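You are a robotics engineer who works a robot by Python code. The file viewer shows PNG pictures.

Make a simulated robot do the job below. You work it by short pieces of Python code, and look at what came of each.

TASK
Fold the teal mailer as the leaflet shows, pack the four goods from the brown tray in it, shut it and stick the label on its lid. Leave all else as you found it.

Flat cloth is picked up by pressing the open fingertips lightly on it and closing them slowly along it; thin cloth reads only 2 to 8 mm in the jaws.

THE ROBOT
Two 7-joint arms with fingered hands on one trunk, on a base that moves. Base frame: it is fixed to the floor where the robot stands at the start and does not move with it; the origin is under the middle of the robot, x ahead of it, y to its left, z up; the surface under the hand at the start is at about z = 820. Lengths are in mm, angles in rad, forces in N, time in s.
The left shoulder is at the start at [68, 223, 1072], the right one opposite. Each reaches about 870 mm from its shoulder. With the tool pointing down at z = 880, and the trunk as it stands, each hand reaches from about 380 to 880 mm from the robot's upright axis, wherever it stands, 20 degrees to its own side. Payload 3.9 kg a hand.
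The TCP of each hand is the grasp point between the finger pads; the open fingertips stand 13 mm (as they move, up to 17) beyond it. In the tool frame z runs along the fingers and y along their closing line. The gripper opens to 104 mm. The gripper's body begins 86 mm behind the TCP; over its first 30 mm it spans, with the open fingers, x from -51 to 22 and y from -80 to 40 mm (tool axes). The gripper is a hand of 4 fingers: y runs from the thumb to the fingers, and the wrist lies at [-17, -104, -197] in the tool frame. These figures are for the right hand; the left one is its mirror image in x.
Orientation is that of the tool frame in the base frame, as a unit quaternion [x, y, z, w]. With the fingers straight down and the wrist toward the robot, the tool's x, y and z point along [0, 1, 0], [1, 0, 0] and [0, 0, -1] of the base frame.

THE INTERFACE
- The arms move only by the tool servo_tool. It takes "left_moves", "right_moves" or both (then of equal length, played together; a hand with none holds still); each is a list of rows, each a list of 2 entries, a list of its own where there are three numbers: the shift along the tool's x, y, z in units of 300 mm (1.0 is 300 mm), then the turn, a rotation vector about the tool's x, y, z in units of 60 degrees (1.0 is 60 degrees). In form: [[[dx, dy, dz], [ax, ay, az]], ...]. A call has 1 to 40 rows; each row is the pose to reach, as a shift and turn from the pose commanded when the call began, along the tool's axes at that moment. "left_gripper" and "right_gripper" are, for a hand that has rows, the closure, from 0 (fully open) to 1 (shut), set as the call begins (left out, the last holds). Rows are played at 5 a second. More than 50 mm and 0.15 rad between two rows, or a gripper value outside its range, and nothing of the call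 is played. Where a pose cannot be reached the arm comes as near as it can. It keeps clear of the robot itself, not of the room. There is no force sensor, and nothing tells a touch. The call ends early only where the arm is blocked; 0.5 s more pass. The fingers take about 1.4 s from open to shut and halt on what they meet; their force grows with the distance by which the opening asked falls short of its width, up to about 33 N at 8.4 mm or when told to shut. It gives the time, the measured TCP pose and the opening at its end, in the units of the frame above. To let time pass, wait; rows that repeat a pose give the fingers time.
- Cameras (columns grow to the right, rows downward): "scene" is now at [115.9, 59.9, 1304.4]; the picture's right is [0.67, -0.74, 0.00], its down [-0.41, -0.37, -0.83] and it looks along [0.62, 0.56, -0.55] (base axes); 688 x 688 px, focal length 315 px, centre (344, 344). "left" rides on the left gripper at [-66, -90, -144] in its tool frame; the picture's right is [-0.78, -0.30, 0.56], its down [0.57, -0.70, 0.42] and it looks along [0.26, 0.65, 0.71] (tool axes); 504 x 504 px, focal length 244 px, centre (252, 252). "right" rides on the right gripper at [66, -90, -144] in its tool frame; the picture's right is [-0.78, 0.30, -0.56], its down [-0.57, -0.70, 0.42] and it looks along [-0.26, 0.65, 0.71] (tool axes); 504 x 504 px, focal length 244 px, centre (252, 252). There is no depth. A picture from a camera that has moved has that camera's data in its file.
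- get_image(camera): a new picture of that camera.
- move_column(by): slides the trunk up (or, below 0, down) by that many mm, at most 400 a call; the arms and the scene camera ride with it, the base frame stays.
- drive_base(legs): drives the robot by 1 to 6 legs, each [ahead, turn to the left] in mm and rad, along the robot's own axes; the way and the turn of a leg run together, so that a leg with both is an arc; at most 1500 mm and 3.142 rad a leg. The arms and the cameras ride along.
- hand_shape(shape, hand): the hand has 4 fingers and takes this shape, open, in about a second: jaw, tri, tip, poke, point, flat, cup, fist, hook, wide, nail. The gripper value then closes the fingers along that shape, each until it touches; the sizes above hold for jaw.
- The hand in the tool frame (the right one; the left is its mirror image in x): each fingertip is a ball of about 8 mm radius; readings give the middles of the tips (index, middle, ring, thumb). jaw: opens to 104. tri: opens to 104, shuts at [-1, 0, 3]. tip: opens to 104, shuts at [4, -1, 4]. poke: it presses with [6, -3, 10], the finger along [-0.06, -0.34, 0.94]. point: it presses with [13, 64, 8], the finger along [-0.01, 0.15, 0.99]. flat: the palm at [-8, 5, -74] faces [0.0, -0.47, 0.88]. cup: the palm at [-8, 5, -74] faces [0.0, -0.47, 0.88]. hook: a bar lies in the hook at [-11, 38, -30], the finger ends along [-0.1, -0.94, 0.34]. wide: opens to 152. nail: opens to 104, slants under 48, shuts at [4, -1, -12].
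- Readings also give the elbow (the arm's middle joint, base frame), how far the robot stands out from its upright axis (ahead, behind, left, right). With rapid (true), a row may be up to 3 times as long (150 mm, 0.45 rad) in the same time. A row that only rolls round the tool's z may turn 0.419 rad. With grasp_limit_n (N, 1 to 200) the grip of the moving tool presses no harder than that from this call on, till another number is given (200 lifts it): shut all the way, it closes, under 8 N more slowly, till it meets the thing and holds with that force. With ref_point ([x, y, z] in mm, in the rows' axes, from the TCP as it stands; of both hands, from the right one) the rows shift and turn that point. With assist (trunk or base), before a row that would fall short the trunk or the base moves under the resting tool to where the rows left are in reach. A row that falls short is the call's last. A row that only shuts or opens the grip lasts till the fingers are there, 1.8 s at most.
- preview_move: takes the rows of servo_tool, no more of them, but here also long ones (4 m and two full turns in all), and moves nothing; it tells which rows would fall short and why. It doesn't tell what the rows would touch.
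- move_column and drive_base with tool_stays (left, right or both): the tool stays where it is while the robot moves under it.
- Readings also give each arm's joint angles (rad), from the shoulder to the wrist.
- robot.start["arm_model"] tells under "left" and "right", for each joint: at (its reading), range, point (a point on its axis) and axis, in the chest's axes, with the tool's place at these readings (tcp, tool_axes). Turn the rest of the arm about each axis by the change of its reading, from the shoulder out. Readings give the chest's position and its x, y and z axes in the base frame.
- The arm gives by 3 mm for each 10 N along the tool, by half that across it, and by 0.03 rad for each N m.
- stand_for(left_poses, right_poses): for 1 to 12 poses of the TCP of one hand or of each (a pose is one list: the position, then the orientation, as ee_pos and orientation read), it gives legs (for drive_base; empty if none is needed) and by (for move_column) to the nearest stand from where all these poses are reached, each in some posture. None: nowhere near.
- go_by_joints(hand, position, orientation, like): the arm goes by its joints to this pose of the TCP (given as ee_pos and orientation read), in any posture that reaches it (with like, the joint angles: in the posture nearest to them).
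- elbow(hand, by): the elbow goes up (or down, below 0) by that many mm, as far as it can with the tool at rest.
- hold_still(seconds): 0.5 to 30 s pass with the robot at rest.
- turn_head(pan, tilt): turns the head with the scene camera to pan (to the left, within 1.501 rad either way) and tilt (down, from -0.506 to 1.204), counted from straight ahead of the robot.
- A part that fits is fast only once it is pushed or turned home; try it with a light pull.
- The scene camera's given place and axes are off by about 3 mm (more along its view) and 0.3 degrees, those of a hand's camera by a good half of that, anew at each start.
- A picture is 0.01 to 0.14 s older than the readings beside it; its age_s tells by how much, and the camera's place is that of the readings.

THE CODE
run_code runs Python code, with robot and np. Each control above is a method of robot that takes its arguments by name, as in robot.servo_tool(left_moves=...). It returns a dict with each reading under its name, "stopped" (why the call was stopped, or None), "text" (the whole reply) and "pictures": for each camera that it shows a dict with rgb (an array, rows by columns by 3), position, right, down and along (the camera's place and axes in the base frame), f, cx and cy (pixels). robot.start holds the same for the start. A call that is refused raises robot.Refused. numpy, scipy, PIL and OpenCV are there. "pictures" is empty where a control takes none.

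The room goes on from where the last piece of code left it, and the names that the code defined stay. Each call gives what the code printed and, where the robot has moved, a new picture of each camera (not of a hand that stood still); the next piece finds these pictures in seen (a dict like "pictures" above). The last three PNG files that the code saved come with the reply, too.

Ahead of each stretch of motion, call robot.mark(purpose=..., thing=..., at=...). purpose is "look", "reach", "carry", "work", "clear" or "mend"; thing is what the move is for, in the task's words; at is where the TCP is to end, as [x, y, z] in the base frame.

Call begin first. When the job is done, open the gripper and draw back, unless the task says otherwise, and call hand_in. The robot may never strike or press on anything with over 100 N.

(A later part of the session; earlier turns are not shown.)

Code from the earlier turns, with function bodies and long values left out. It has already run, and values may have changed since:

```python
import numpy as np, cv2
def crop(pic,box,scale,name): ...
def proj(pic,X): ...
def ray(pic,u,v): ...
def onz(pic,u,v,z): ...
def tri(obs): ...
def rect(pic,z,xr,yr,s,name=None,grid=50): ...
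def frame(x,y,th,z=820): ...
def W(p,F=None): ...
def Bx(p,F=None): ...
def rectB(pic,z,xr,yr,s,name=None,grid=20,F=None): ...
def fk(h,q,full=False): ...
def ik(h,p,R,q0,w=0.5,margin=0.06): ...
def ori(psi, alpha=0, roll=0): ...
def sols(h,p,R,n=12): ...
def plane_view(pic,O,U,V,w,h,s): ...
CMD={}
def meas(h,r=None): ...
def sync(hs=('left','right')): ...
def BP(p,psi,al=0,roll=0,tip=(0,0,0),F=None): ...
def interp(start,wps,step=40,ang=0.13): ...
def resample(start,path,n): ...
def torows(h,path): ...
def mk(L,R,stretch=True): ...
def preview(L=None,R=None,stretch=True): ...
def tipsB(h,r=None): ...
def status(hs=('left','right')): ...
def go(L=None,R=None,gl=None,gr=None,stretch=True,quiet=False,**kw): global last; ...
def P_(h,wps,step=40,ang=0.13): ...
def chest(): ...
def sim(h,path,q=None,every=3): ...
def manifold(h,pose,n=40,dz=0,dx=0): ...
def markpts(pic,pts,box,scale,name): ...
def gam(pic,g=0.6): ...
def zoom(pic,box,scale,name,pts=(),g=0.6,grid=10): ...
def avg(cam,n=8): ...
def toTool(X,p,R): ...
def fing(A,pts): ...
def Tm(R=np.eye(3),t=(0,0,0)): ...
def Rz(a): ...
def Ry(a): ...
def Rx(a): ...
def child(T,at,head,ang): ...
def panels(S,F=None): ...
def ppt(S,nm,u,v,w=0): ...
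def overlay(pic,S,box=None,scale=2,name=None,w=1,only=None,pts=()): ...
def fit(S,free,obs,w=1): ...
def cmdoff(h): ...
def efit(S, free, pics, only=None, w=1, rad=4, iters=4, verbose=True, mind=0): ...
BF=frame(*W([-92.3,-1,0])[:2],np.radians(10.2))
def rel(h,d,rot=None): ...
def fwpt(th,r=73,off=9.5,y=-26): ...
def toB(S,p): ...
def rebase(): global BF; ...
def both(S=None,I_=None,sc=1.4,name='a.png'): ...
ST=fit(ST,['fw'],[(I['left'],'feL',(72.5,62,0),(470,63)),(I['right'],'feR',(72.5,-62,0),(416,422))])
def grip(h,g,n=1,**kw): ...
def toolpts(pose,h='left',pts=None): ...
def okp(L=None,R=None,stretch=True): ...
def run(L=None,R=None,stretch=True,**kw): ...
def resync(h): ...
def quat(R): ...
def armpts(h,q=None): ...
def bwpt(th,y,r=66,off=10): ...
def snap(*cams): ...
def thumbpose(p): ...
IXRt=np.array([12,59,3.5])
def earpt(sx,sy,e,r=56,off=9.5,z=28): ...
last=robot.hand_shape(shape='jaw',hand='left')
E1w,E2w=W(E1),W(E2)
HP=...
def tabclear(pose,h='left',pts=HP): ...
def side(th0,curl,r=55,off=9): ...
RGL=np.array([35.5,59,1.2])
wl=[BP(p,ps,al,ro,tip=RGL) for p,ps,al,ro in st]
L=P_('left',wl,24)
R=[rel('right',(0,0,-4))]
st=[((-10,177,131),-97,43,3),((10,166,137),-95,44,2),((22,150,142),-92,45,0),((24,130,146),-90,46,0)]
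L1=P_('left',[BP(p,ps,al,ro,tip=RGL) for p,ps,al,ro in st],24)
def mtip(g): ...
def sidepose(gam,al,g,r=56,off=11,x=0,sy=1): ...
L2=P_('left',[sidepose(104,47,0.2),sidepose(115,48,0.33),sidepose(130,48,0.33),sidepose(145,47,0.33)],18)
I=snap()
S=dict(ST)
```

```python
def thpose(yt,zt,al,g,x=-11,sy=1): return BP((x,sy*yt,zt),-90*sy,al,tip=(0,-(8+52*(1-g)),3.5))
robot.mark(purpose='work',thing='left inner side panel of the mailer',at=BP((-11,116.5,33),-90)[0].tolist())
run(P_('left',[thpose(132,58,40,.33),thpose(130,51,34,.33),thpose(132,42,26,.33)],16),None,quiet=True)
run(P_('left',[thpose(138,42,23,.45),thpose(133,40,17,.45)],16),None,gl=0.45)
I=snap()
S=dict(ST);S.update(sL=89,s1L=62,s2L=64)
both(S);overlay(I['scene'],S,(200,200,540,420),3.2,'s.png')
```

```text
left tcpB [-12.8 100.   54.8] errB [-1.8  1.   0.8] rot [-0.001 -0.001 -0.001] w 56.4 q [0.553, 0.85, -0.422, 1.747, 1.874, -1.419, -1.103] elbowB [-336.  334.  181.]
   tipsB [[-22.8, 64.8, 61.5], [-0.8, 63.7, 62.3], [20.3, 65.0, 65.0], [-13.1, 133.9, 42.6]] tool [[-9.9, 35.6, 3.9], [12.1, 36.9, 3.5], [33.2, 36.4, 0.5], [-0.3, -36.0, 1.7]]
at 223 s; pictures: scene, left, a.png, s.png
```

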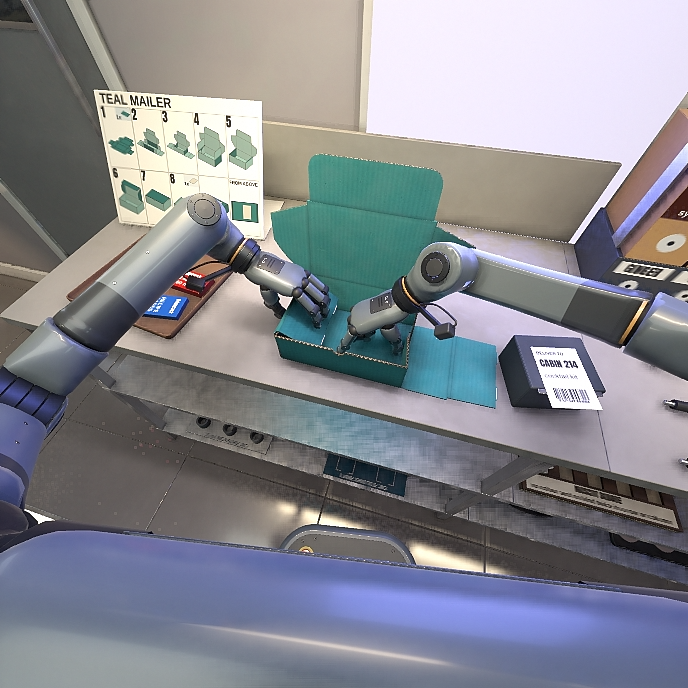

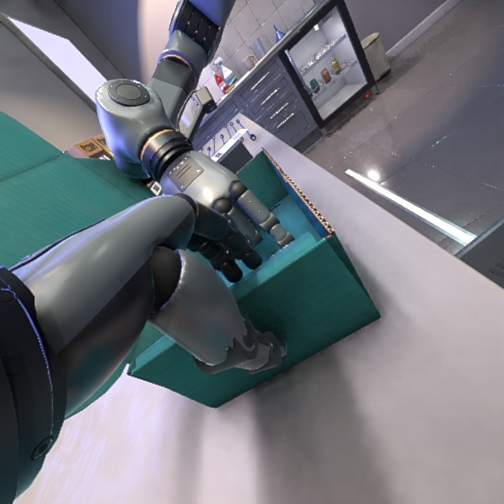

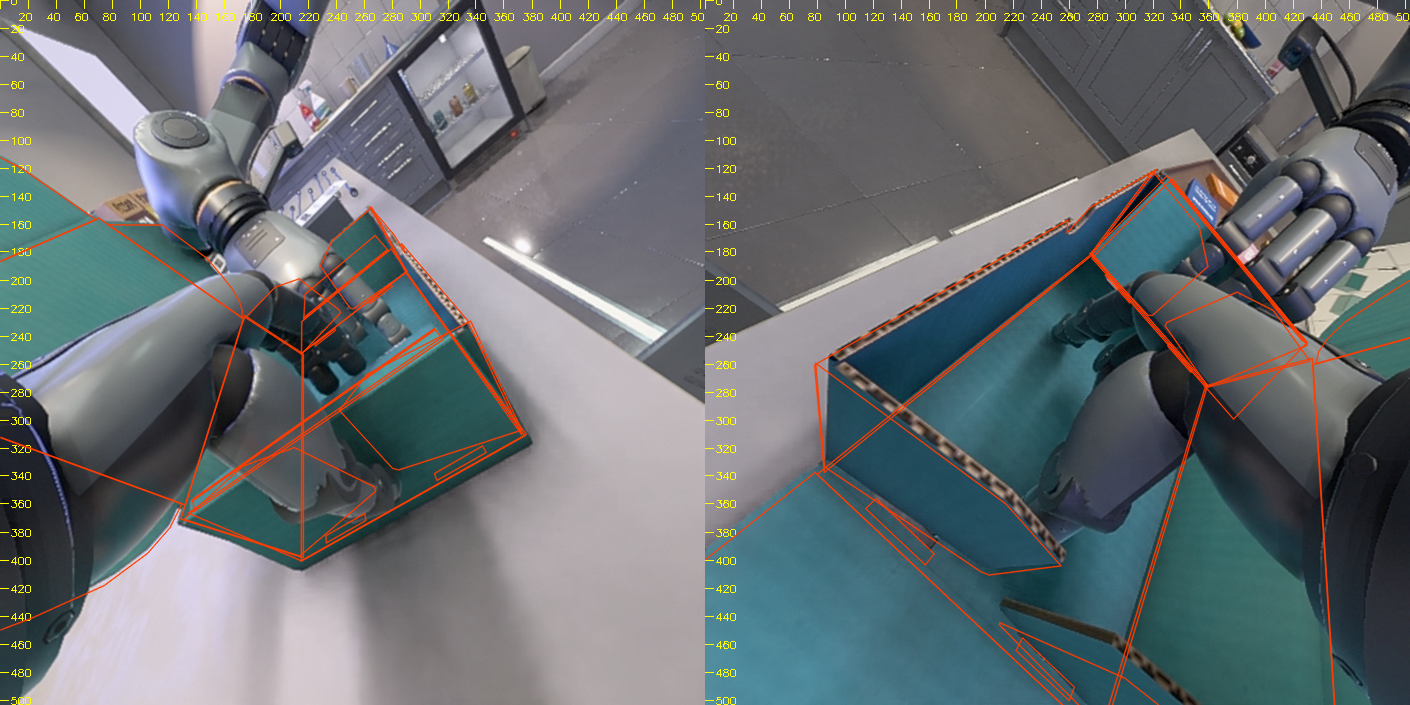

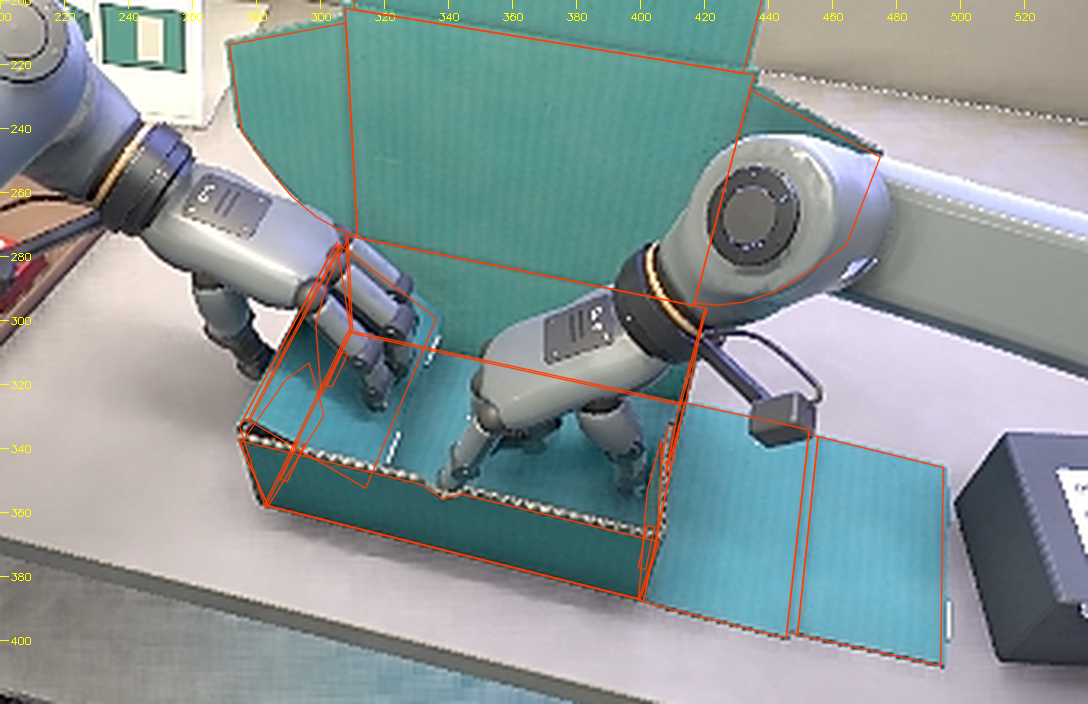

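```python
run(P_('left',[thpose(138,38,13,.6),thpose(134,36,8,.6)],16),None,gl=0.6,quiet=True)
run(P_('left',[thpose(136,33,4,.76),thpose(133,31,1,.76)],16),None,gl=0.76)
I=snap()
S=dict(ST);S.update(sL=89,s1L=84,s2L=84)
both(S);overlay(I['scene'],S,(240,230,400,380),6,'s.png')
```

```text
left tcpB [-12.  113.9  35.7] errB [-1.   1.3  0.8] rot [-0.003 -0.001  0.   ] w 30.7 q [0.627, 0.89, -0.555, 1.826, 1.66, -1.433, -0.976] elbowB [-329.  339.  193.]
   tipsB [[-20.6, 92.9, 33.6], [0.0, 92.8, 32.7], [19.1, 85.7, 37.0], [-12.5, 132.2, 34.5]] tool [[-8.6, 21.0, 2.5], [12.0, 21.1, 3.4], [31.1, 28.2, -0.7], [-0.5, -18.3, 0.8]]
at 227 s; pictures: scene, left, a.png, s.png
```

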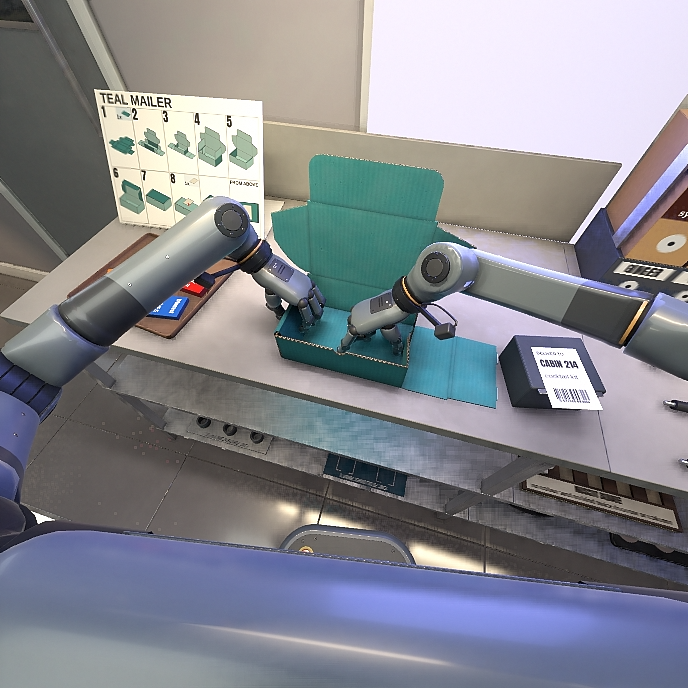

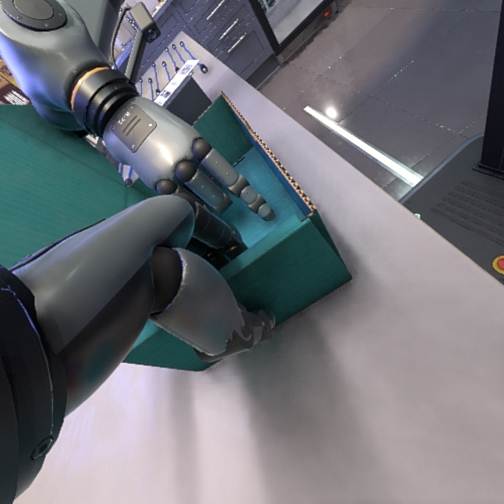

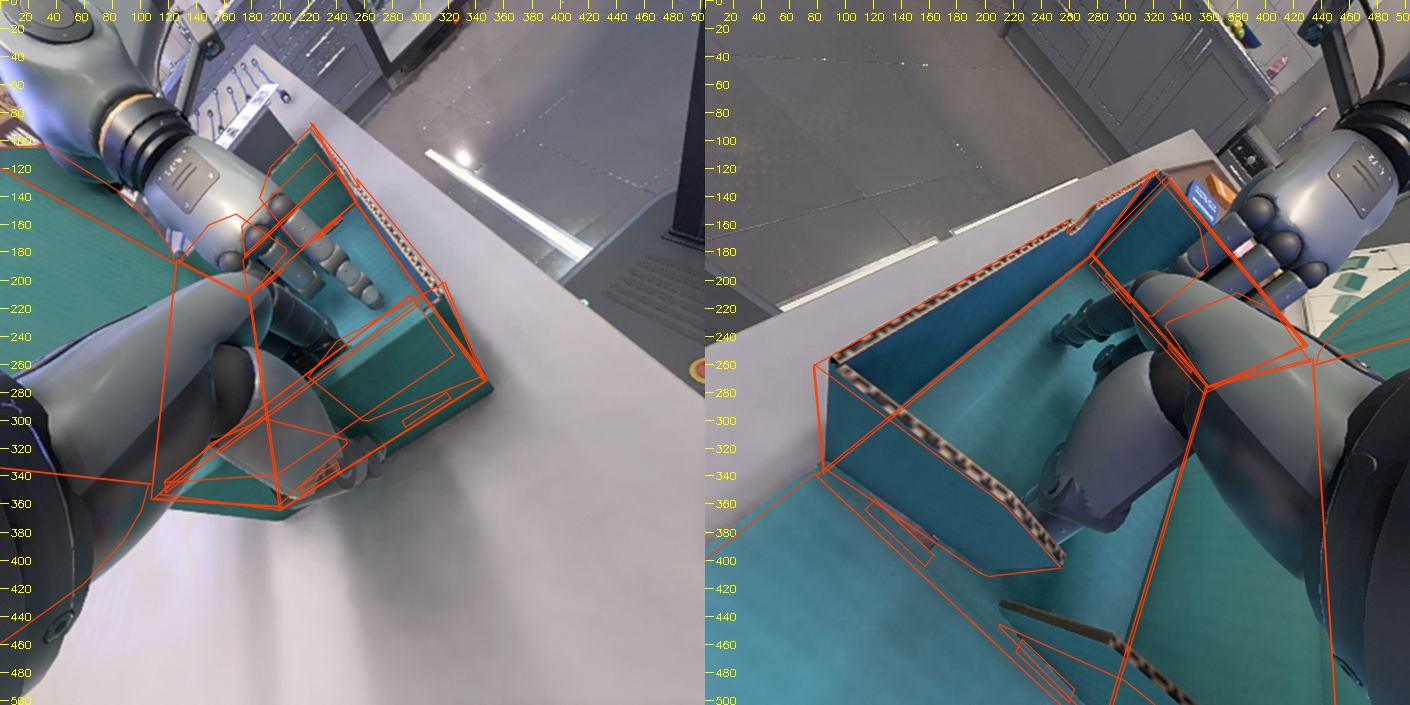

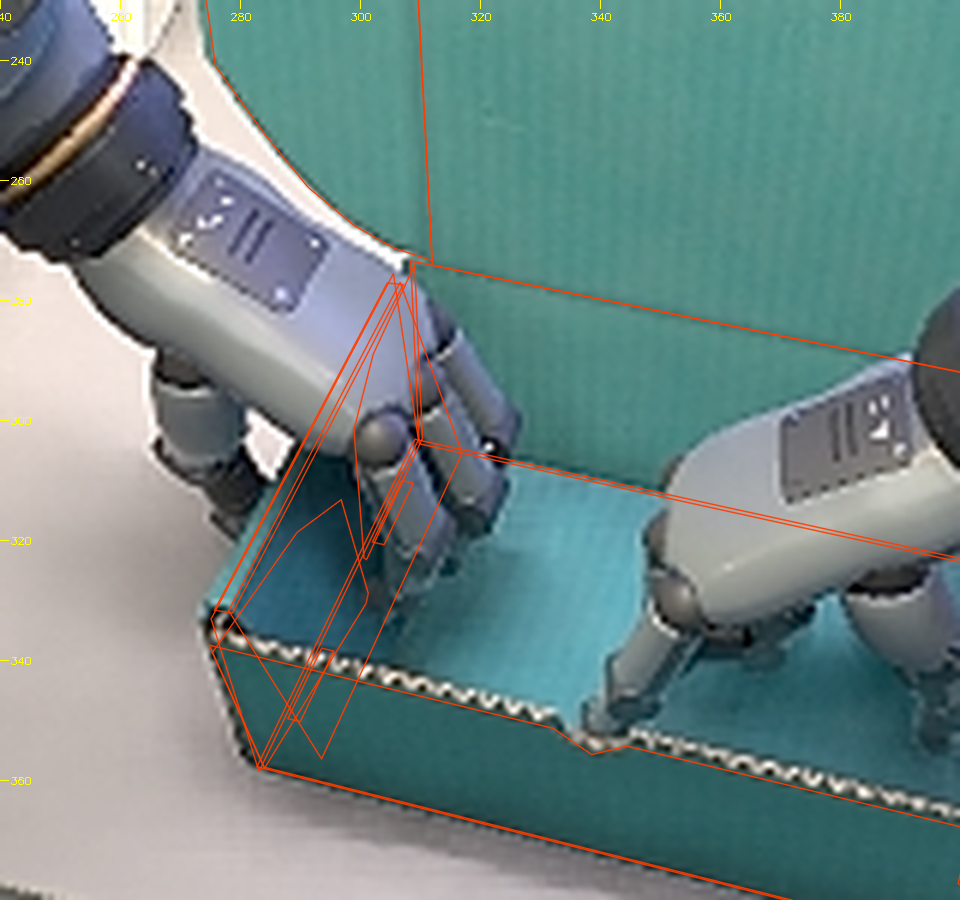

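```python
L=[BP((-11,117.5,33),-90,0),BP((-11,118,32),-90,0),BP((-11,118,32),-90,0),BP((-11,118,32),-90,0)]
go(L,None,gl=1.0,grasp_limit_n=200)
I=snap()
S=dict(ST);S.update(sL=90,s1L=90,s2L=90,fw=86)
zoom(I['right'],(260,100,460,300),4.5,'z.png',g=0.55);zoom(I['scene'],(260,250,360,370),8,'s.png',g=0.55);zoom(I['left'],(120,150,380,400),3.6,'z2.png',g=0.55)
```

```text
left tcpB [-12.8 122.4  31.3] errB [-1.8  4.4 -0.7] rot [0.004 0.002 0.002] w 12.3 q [0.627, 0.895, -0.564, 1.817, 1.648, -1.442, -0.977] elbowB [-327.  338.  194.]
   tipsB [[-20.9, 113.2, 29.1], [-2.0, 111.0, 29.3], [18.0, 109.8, 32.0], [-11.5, 132.1, 30.9]] tool [[-8.1, 9.2, 2.2], [10.8, 11.4, 1.9], [30.8, 12.6, -0.8], [1.3, -9.7, 0.4]]
at 231 s; pictures: scene, left, z.png, s.png, z2.png
```

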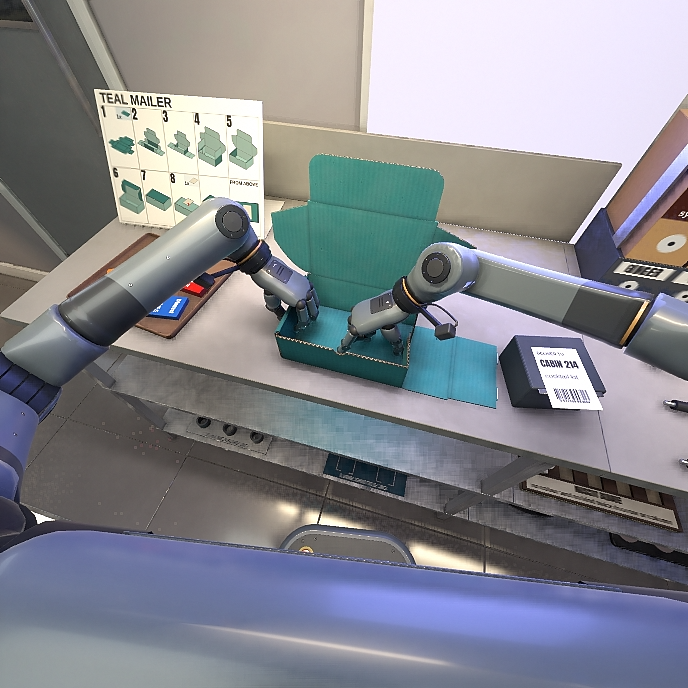

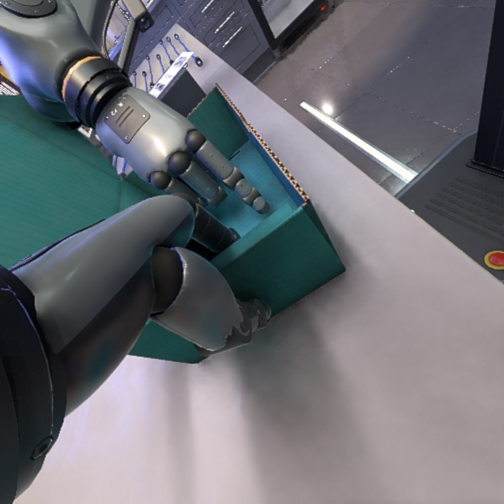

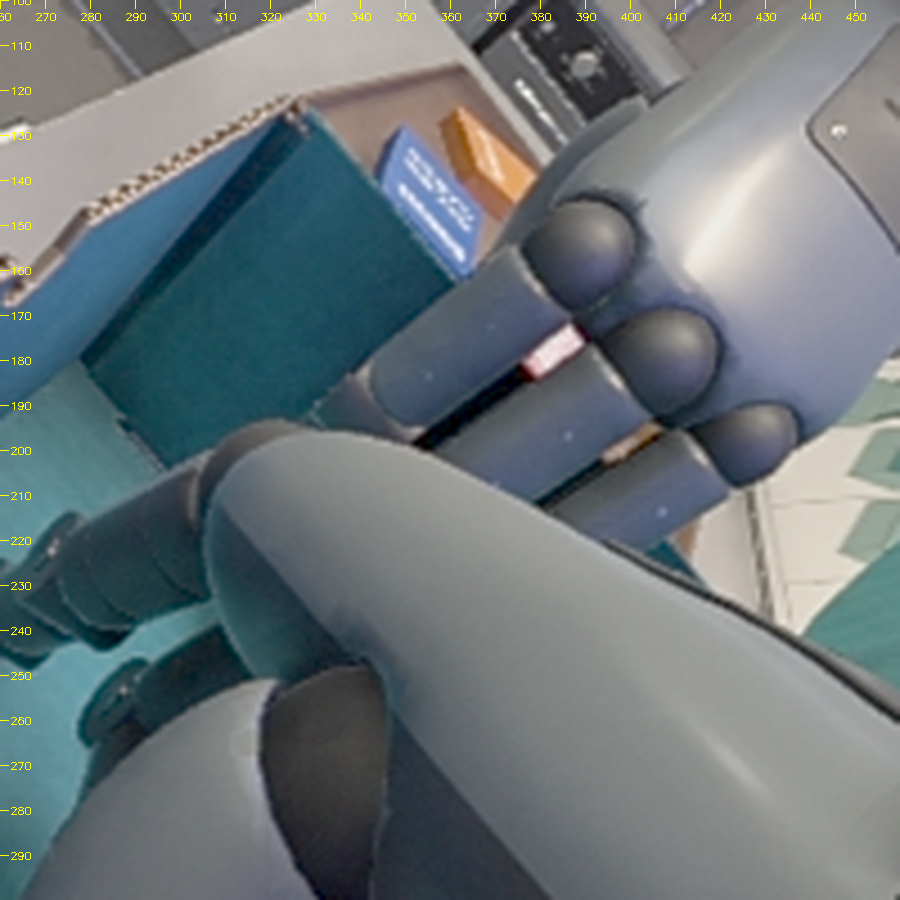

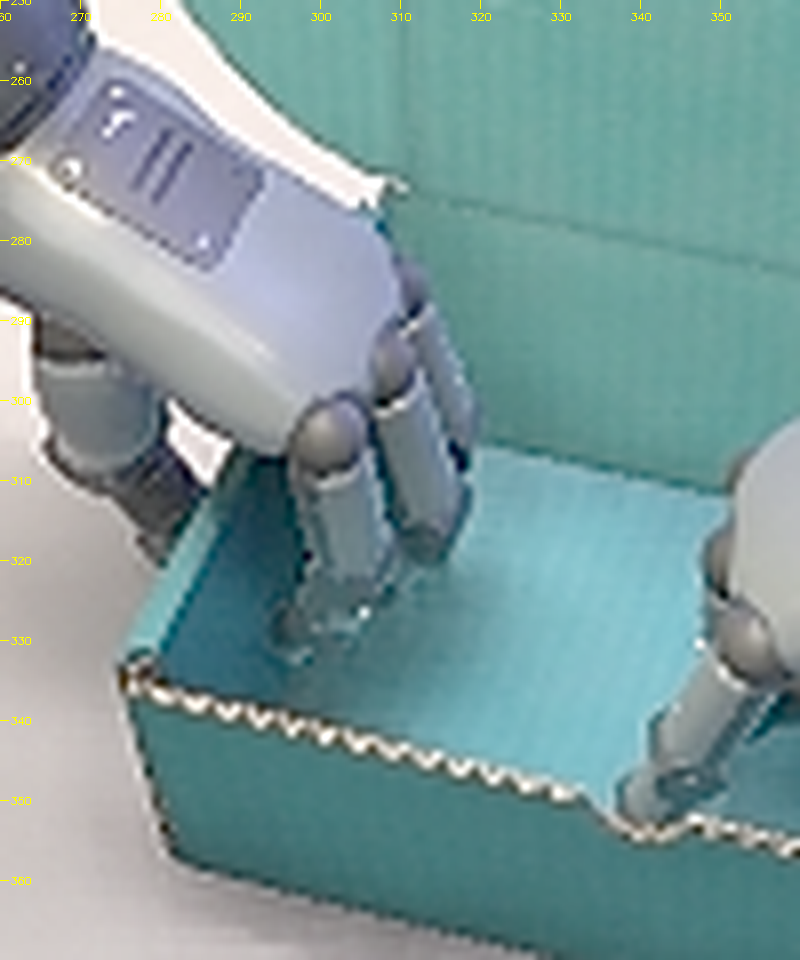

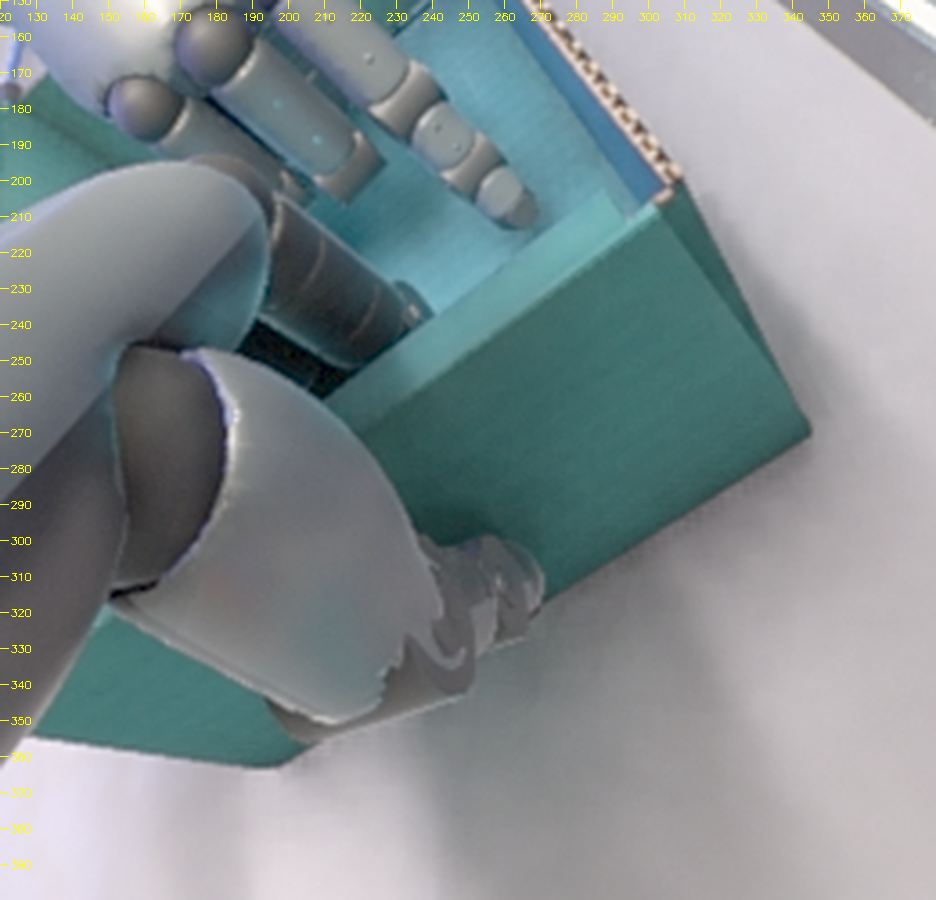

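```python
ST.update(sL=90,s1L=90,s2L=90,feL=90,beL=90,fw=86,y=3)
print('E in B',Bx(E1w).round(1),Bx(E2w).round(1),'heading',np.degrees(np.arctan2(BF[1,0],BF[0,0])), BF[:2,3])
e=(E1w-E2w)[:2];e/=np.linalg.norm(e);nrm=np.array([e[1],-e[0]]);print('normal',np.degrees(np.arctan2(nrm[1],nrm[0])))
DSP=np.array([onz(I['scene'],*uv,820) for uv in [(498.5,357.5),(511.5,407)]]);print(DSP.round())
def frame(x,y,h): return Tm(Rz(h),(x,y,820))
h2=-19.5
# choose the centre: y given, x so that B(-2,-280) lies on the edge
def place(yc,h,pt):
    F=frame(0,yc,h);p=(F@[*pt,0,1])[:2];dx=-((p-E2w[:2])@nrm)/nrm[0];return frame(dx,yc,h)
F2=place(465,h2,(-2,-280));print(F2[:2,3])
for pt in [(71,-290),(-71,-290),(-77,-120),(-77,120),(77,120),(120,185)]: print(pt,W((*pt,0)).round(),W((*pt,0),F2).round())
RGR=RGL*[-1,1,1]
pre=BP((-21,-272,-33),88,52,tip=RGR,F=F2)
print(tabclear(pre,'right'))
for mg,q,el in sorted(manifold('right',pre,24),key=lambda t:-t[0])[:10]: print(round(mg,2),q.round(2),el.round())
```

```text
E in B [-142.9  356.1    0. ] [-136.6    0.9    0. ] heading -5.616587754022586 [636.17018789 418.64781645]
normal -4.605443294863757
[[653. 121. 820.]
 [546. 109. 820.]]
[577.04273423 465.        ]
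(71, -290) [678. 123. 820.] [547. 168. 820.]
(-71, -290) [537. 137. 820.] [413. 215. 820.]
(-77, -120) [548. 307. 820.] [464. 378. 820.]
(-77, 120) [571. 546. 820.] [545. 604. 820.]
(77, 120) [725. 531. 820.] [690. 552. 820.]
(120, 185) [774. 591. 820.] [752. 599. 820.]
('rtip', np.float64(8.5))
0.6 [-0.55  1.17 -0.67  1.89 -0.01  0.92  0.34] [-433. -589.  216.]
0.55 [-0.6   1.09 -0.59  1.86 -0.13  0.93  0.43] [-452. -581.  205.]
0.49 [ 0.12  1.48 -1.53  2.02  0.58  1.01 -0.14] [-312. -599.  273.]
0.43 [-0.72  0.64 -0.2   1.75 -0.72  1.13  0.85] [-526. -505.  142.]
0.43 [-0.72  0.43 -0.04  1.71 -0.96  1.28  0.98] [-543. -456.  115.]
0.31 [ 0.76  1.43 -2.26  2.05  0.85  1.17 -0.35] [-236. -573.  293.]
0.24 [-0.58 -0.15  0.44  1.69 -1.52  1.76  1.14] [-524. -307.   68.]
0.13 [-0.    1.45 -1.08  1.84 -2.73 -1.   -2.84] [-319. -599.  265.]
0.13 [-0.55 -0.27  0.54  2.08  1.63 -1.86 -1.63] [-517. -275.   69.]
0.12 [-0.66  1.   -0.17  1.96  2.74 -0.95 -2.22] [-467. -573.  198.]
at 231 s; pictures: none, as the robot has not moved
```

```python
def boxclear(pose,h,lo,hi,pts=HP):
    out={}
    for k,v in pts.items():
        t=np.array(v[:3],float)*([1,1,1] if h=='left' else [-1,1,1]);p=pose[0]+pose[1]@t
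        out[k]=np.linalg.norm(np.maximum(np.maximum(np.array(lo)-p,p-np.array(hi)),0))-v[3]
    k=min(out,key=out.get);return k,round(out[k])
DLO,DHI=(508,-10,820),(665,121,900)
def carry(pose,Fa,Fb):
    T=Fb@np.linalg.inv(Fa);return (T[:3,:3]@pose[0]+T[:3,3],T[:3,:3]@pose[1])
def Fmix(Fa,Fb,t,ty=None):
    ha,hb=[np.degrees(np.arctan2(F[1,0],F[0,0])) for F in(Fa,Fb)];ty=t if ty is None else ty
    return frame(Fa[0,3]+(Fb[0,3]-Fa[0,3])*t,Fa[1,3]+(Fb[1,3]-Fa[1,3])*ty,ha+(hb-ha)*t)
F1=BF@Tm(Rz(0),(0,4,0))
pL=(CMD['left'][0]+BF[:3,:3]@np.array([-1,4,0]),CMD['left'][1])
L=[pL]*4+[carry(pL,F1,Fmix(F1,F2,t,ty)) for t,ty in [(0,.15),(.06,.38),(.18,.58),(.33,.72),(.5,.83),(.67,.92),(.82,.97),(.94,1),(1,1)]]
wr=[BP((-45,18,55),103,0,tip=IXRt),BP((-44,8,102),101,0,tip=IXRt),BP((-85,-90,122),94,6,tip=IXRt),BP((-150,-200,110),82,22,tip=IXRt),BP((-46,-290,60),88,42,tip=RGR,F=F2),BP((-32,-305,0),88,52,tip=RGR,F=F2)]
R=P_('right',wr,38)
print(len(L),len(R))
print([boxclear(p,'right',DLO,DHI) for p in R]);print([tabclear(p,'right') for p in R])
q=sim('right',R);print({k:v.round() for k,v in armpts('right',q).items()});sim('left',L)
print(okp(L,R,False))
```

```text
13 16
[('cam', 167), ('cam', 182), ('ttip', 189), ('ttip', 185), ('ttip', 154), ('ttip', 123), ('ttip', 94), ('ttip', 67), ('ttip', 41), ('ttip', 31), ('ttip', 46), ('then', 73), ('rMCP', 73), ('rMCP', 86), ('rMCP', 79), ('rPIP', 73)]
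[('mtip', np.float64(20.0)), ('mtip', np.float64(46.0)), ('mtip', np.float64(69.5)), ('mtip', np.float64(93.0)), ('ttip', np.float64(98.0)), ('ttip', np.float64(100.5)), ('ttip', np.float64(103.0)), ('ttip', np.float64(91.9)), ('ttip', np.float64(80.7)), ('ttip', np.float64(69.7)), ('ttip', np.float64(62.4)), ('ttip', np.float64(54.2)), ('ttip', np.float64(69.3)), ('rtip', np.float64(66.6)), ('rtip', np.float64(42.0)), ('rtip', np.float64(27.6))]
0 e 0.0 [ 1.07  0.93 -1.25  1.62 -1.25  0.92  2.19] elb [-115. -445.  273.] wr [  21. -134.  228.]
3 e 0.0 [ 1.16  1.04 -1.18  1.72 -1.21  0.99  2.32] elb [-118. -462.  310.] wr [  15. -147.  302.]
6 e 0.0 [ 0.88  1.52 -1.04  2.09 -1.01  0.82  2.17] elb [-217. -564.  345.] wr [ -43. -271.  304.]
9 e 0.3 [ 0.91  2.07 -1.6   2.45 -0.22  0.52  1.16] elb [-343. -588.  435.] wr [-124. -391.  253.]
11 e 3.9 [ 1.45  2.25 -2.51  2.45 -0.15  0.64  0.74] elb [-408. -593.  412.] wr [-185. -447.  189.]
12 e 8.4 [ 1.23  2.14 -2.51  2.45  0.2   0.74  0.28] elb [-380. -594.  420.] wr [-219. -465.  139.]
15 e 0.0 [ 0.86  1.57 -2.41  2.13  0.74  1.22 -0.32] elb [-254. -584.  331.] wr [-256. -490.   -7.]
{'elbow': array([ 326., -138., 1151.]), 'j5': array([ 316., -118., 1040.]), 'foot': array([280., -22., 833.]), 'wrist': array([334., -44., 813.]), 'j6': array([334., -44., 813.]), 'j7': array([354.,   8., 812.])}
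0 e 0.0 [ 0.63  0.89 -0.56  1.82  1.65 -1.44 -0.98] elb [-327.  341.  195.] wr [  5. 226. 229.]
3 e 0.0 [ 0.63  0.89 -0.56  1.82  1.65 -1.44 -0.98] elb [-327.  341.  195.] wr [  5. 226. 229.]
6 e 0.0 [ 0.61  0.93 -0.53  1.8   1.69 -1.48 -1.07] elb [-336.  348.  199.] wr [  1. 249. 229.]
9 e 0.0 [ 0.6   0.96 -0.52  1.81  1.74 -1.55 -1.18] elb [-342.  353.  202.] wr [ -3. 258. 229.]
12 e 0.0 [ 0.59  0.96 -0.52  1.82  1.77 -1.59 -1.23] elb [-343.  354.  203.] wr [ -5. 255. 229.]
True
at 233 s; pictures: scene
```

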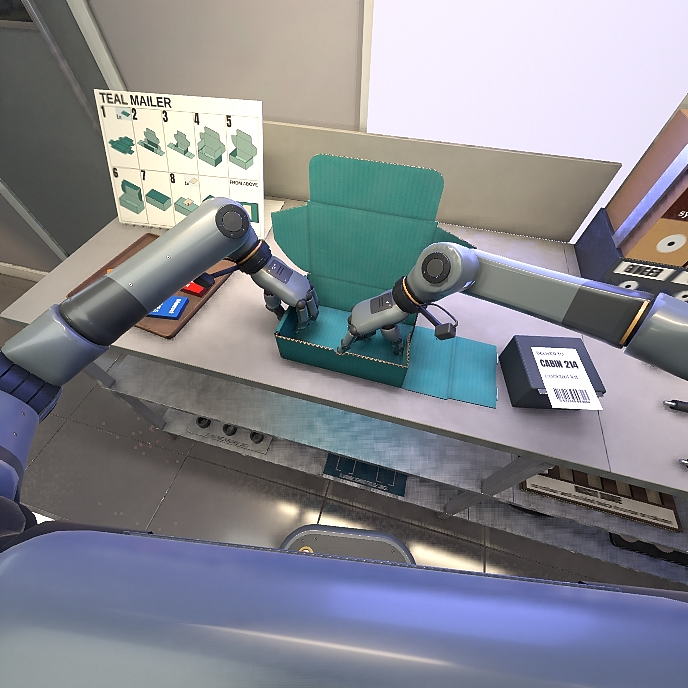

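```python
hd=last['robot x, y, heading'][2];dv=75*np.array([np.cos(hd),np.sin(hd)])
F2a=frame(F2[0,3]+dv[0],F2[1,3]+dv[1],h2)
L=[pL]*3+[carry(pL,F1,Fmix(F1,F2a,t,ty)) for t,ty in [(0,.2),(.1,.48),(.28,.7),(.52,.85),(.76,.94),(.93,.99),(1,1)]]
wr=[BP((-45,18,55),103,0,tip=IXRt),BP((-44,8,104),101,0,tip=IXRt),BP((-70,-70,122),95,4,tip=IXRt),BP((-50,-200,130),92,18,tip=RGR,F=F2a)]
R=P_('right',wr,36)
print(len(L),len(R),[boxclear(p,'right',DLO,DHI) for p in R])
q=sim('right',R);print({k:v.round() for k,v in armpts('right',q).items()})
robot.mark(purpose='carry',thing='teal mailer, so its right side panel overhangs the table edge',at=L[-1][0].tolist())
run(L,R,stretch=False)
I=snap()
BF=F2a.copy();ST.update(x=0,y=0,th=0)
both();overlay(I['scene'],ST,(200,140,560,440),3,'s.png')
```

```text
10 10 [('cam', 167), ('cam', 182), ('ttip', 189), ('ttip', 185), ('ttip', 161), ('ttip', 136), ('ttip', 112), ('ttip', 98), ('ttip', 86), ('ttip', 82)]
0 e 0.0 [ 1.07  0.93 -1.25  1.62 -1.25  0.92  2.19] elb [-115. -445.  273.] wr [  21. -134.  228.]
3 e 0.0 [ 1.16  1.04 -1.18  1.72 -1.21  0.99  2.32] elb [-118. -462.  311.] wr [  15. -147.  304.]
6 e 0.0 [ 0.97  1.4  -1.08  2.01 -1.08  0.88  2.26] elb [-188. -545.  335.] wr [ -26. -244.  310.]
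9 e 0.1 [-0.42  1.59  0.02  2.38 -1.01  0.52  2.13] elb [-346. -610.  328.] wr [-149. -336.  268.]
{'elbow': array([ 232., -155., 1148.]), 'j5': array([ 324., -100., 1110.]), 'foot': array([ 477.,   61., 1045.]), 'wrist': array([ 455.,   99., 1088.]), 'j6': array([ 455.,   99., 1088.]), 'j7': array([ 469.,  142., 1056.])}
left tcpB [ 24.9 172.4  31.5] errB [-2.1  0.7 -0.5] rot [-0.002  0.002 -0.001] w 10.2 q [0.805, 0.82, -0.602, 1.456, 1.738, -1.649, -1.365] elbowB [-280.  322.  215.]
   tipsB [[14.2, 162.5, 28.5], [32.5, 160.4, 31.0], [51.4, 156.3, 33.2], [27.6, 181.5, 30.5]] tool [[-8.0, 12.2, 3.0], [10.3, 9.8, 0.5], [29.6, 9.3, -1.7], [0.5, -9.5, 1.0]]
right tcpB [-133.9 -179.   111.7] errB [-1.3 -3.2 -1.2] rot [0.003 0.    0.007] w 90.9 q [-0.349, 1.267, 0.056, 2.361, -1.309, 0.798, 2.309] elbowB [-366. -603.  240.]
   tipsB [[-134.8, -121.0, 126.8], [-127.6, -197.9, 153.5], [-109.5, -208.2, 160.5], [-144.6, -235.2, 91.3]] tool [[12.5, 58.5, 3.3], [-9.9, -3.4, -45.1], [-29.7, -7.3, -53.8], [-0.7, -60.7, 1.6]]
at 237 s; pictures: scene, right, left, a.png, s.png
```

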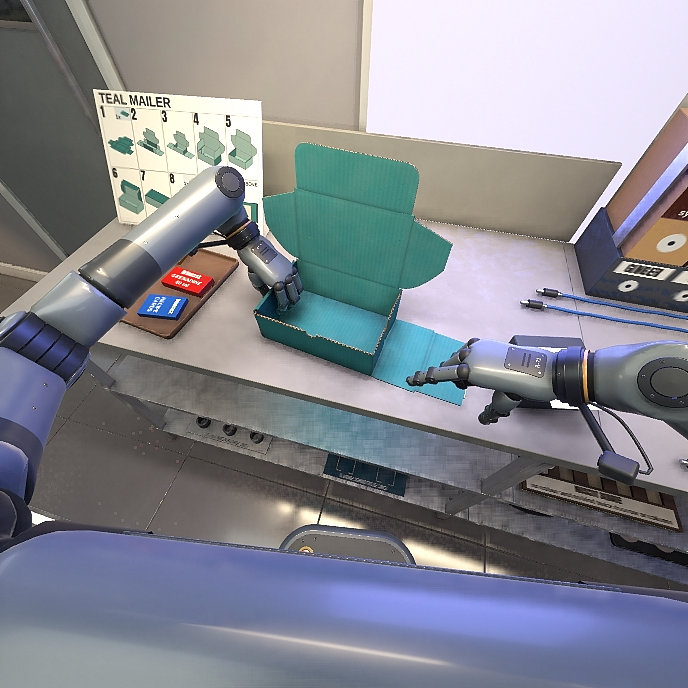

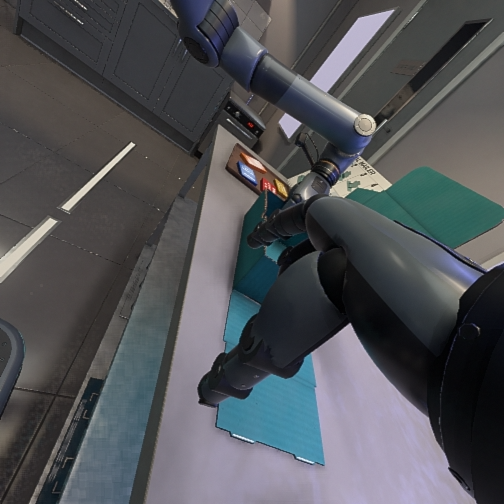

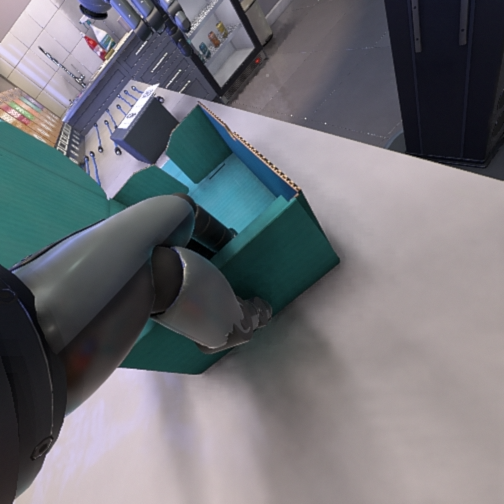

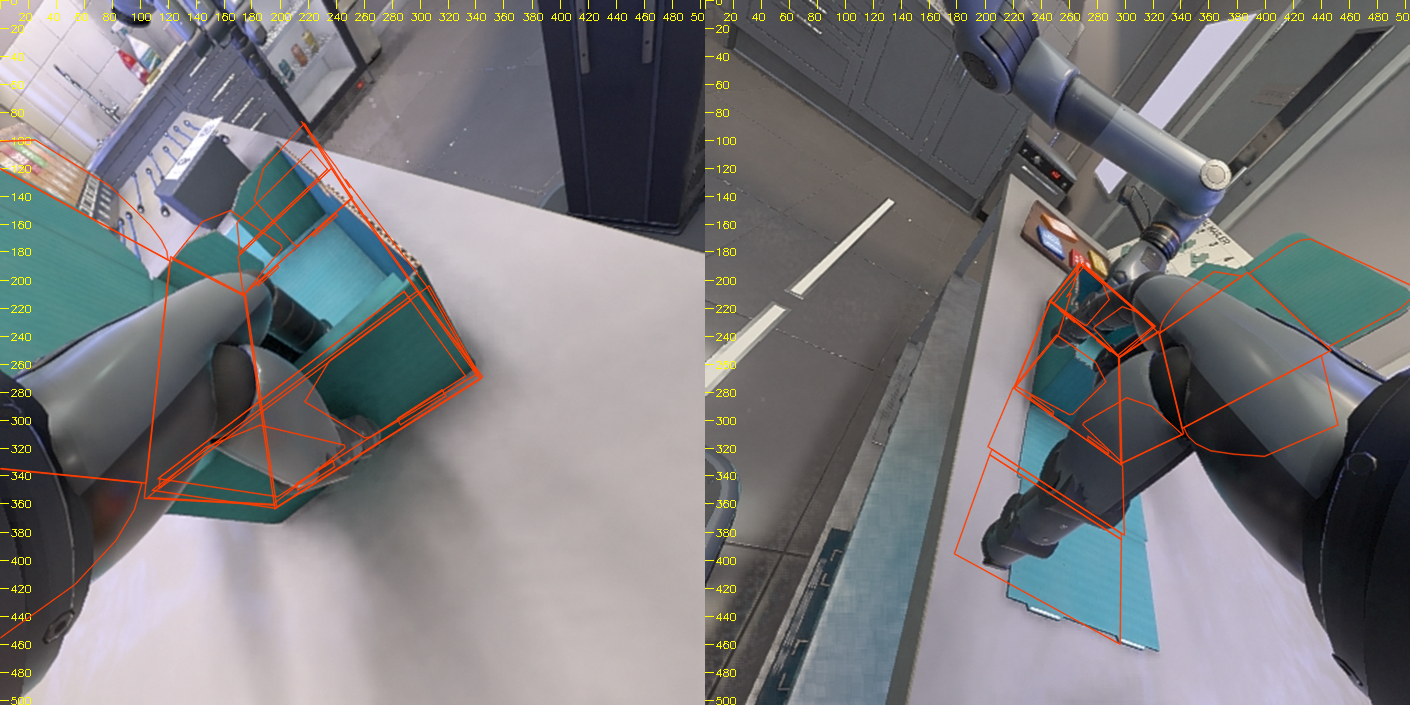

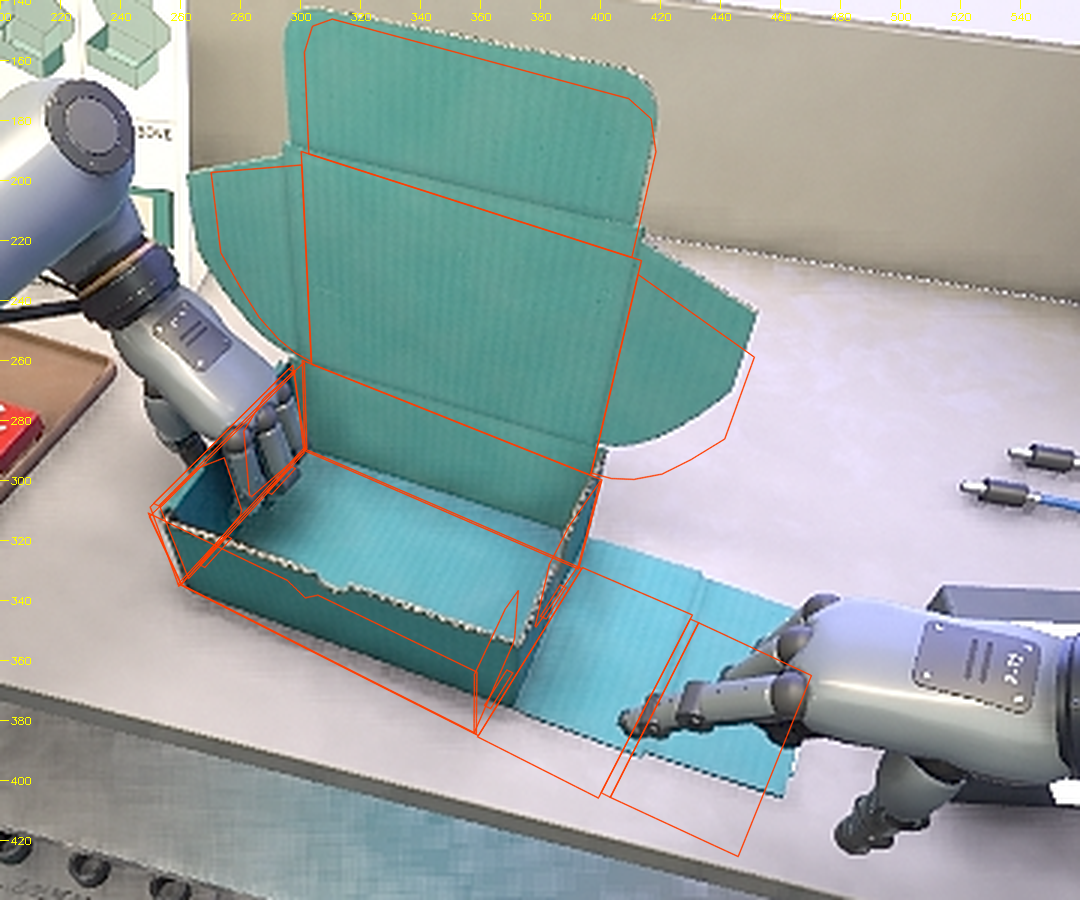

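```python
S=dict(ST);S.update(th=7,x=14)
S=efit(S,['x','y','th','bw'],[I['scene'],I['right']],only=['sR','s2R','dL','dR','tuck','base'],rad=7)
S=efit(S,['x','y','th','bw'],[I['scene'],I['right']],only=['sR','s2R','dL','dR','tuck','base'],rad=3)
both(S);overlay(I['scene'],S,(230,240,480,420),4,'s.png');status()
```

```text
{'x': 12.9, 'y': -1.5, 'th': 6.7, 'bw': 82.7} n 208 med 0.94
{'x': 12.3, 'y': -1.3, 'th': 6.5, 'bw': 82.8} n 166 med 0.56
left tcpB [-14.2 118.2  31.5] errB [-2.2  0.2 -0.5] rot [-0.002  0.002 -0.001] w 10.2 q [0.805, 0.82, -0.602, 1.456, 1.738, -1.649, -1.365] elbowB [-346.  190.  215.]
   tipsB [[-22.2, 106.0, 28.5], [-3.9, 108.4, 31.0], [15.4, 108.8, 33.2], [-13.7, 127.7, 30.5]] tool [[-8.0, 12.2, 3.0], [10.3, 9.8, 0.5], [29.6, 9.3, -1.7], [0.5, -9.5, 1.0]]
right tcpB [ -84.  -261.1  111.7] errB [-0.5 -3.4 -1.2] rot [0.003 0.001 0.007] w 90.9 q [-0.349, 1.267, 0.056, 2.361, -1.309, 0.798, 2.309] elbowB [-208. -728.  240.]
   tipsB [[-98.8, -205.0, 126.8], [-73.4, -277.9, 153.5], [-53.3, -283.5, 160.5], [-81.0, -318.2, 91.3]] tool [[12.5, 58.5, 3.3], [-9.9, -3.4, -45.1], [-29.7, -7.3, -53.8], [-0.7, -60.7, 1.6]]
at 237 s; pictures: a.png, s.png
```

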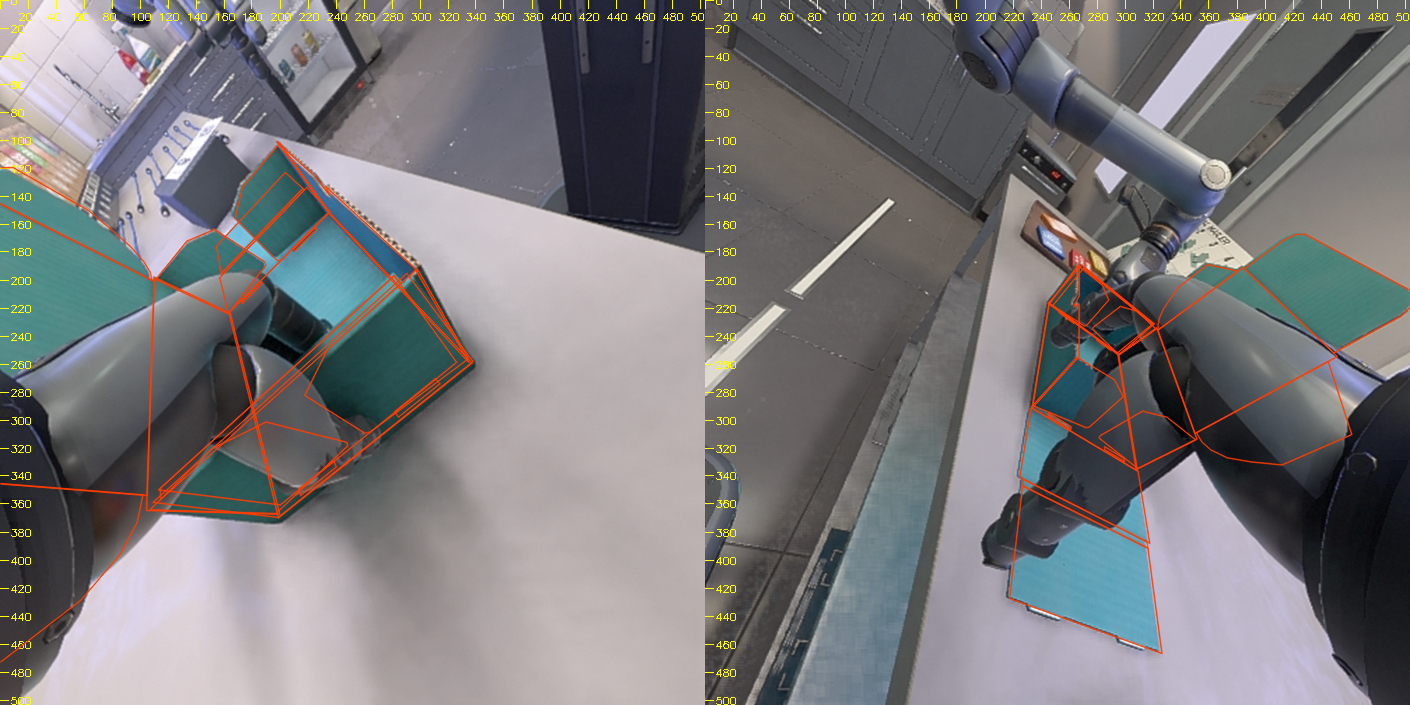

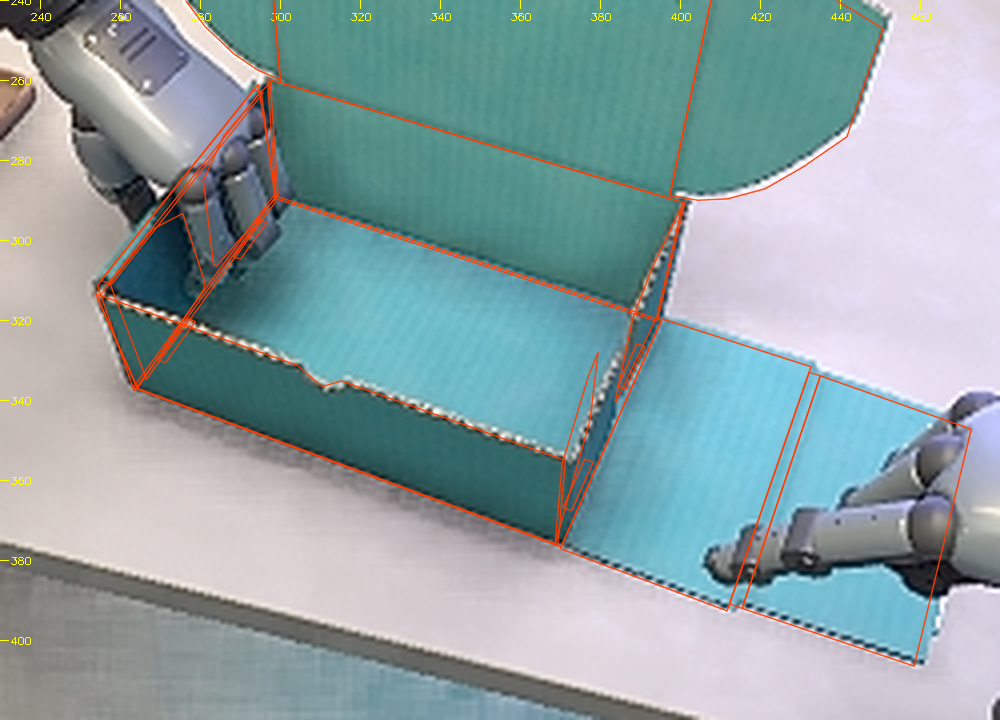

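```python
wr=[BP((-62,-130,118),92,14,tip=IXRt),BP((-42,-92,100),92,12,tip=IXRt),BP((-41,-91,66),92,12,tip=IXRt),BP((-73,-95,66),92,12,tip=IXRt)]
R=P_('right',wr,30)
robot.mark(purpose='carry',thing='teal mailer, so its right side panel overhangs the table edge',at=(R[-1][0]-np.r_[dv,0]).tolist())
run(None,R)
last=robot.drive_base(legs=[[-75,0]])
print(last['stopped'],last['robot x, y, heading'])
sync(('left','right'))
BF=F2.copy();ST.update(x=0,y=0,th=0,bw=82.8,fw=84)
I=snap()
S=efit(ST,['x','y','th'],[I['scene'],I['right']],only=['sR','s2R','dL','dR','tuck','base'],rad=6)
S=efit(S,['x','y','th','bw'],[I['scene'],I['right']],only=['sR','s2R','dL','dR','tuck','base'],rad=3)
both(S);overlay(I['scene'],S,(200,220,500,440),3.6,'s.png');status()
```

```text
right tcpB [ -59.7 -156.2   55.5] errB [-0.8 -3.2 -1.7] rot [0.003 0.002 0.001] w 96.7 q [0.372, 1.079, -0.595, 2.135, -1.74, 0.836, 2.735] elbowB [ -91. -634.  199.]
   tipsB [[-73.2, -97.5, 64.5], [-49.3, -168.6, 98.8], [-29.3, -173.6, 106.5], [-57.0, -215.1, 41.1]] tool [[11.4, 59.7, 3.7], [-9.9, -3.4, -45.1], [-29.7, -7.3, -53.8], [-0.7, -60.7, 1.6]]
None [57.5, 346.4, 0.086]
{'x': 0.5, 'y': -4.6, 'th': 0.9} n 158 med 0.9
{'x': 0.5, 'y': -5.8, 'th': 0.7, 'bw': 83.4} n 111 med 0.33
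left tcpB [-14.8 118.9  32.1] errB [0. 0. 0.] rot [0. 0. 0.] w 8.2 q [0.806, 0.82, -0.602, 1.459, 1.74, -1.653, -1.365] elbowB [-350.  192.  214.]
   tipsB [[-23.0, 109.2, 29.5], [-4.5, 109.1, 31.6], [14.7, 108.9, 34.3], [-14.5, 127.9, 29.7]] tool [[-8.2, 9.7, 2.6], [10.3, 9.8, 0.5], [29.5, 9.9, -2.2], [0.2, -9.0, 2.4]]
right tcpB [ -59.  -155.8   57.1] errB [0. 0. 0.] rot [0. 0. 0.] w 96.7 q [0.374, 1.079, -0.597, 2.135, -1.738, 0.838, 2.731] elbowB [ -93. -636.  194.]
   tipsB [[-73.3, -98.3, 66.5], [-48.6, -168.2, 100.5], [-28.7, -173.1, 108.2], [-56.1, -214.8, 42.8]] tool [[12.1, 58.7, 2.9], [-9.9, -3.4, -45.1], [-29.7, -7.3, -53.8], [-0.7, -60.7, 1.6]]
at 242 s; pictures: scene, right, left, a.png, s.png
```

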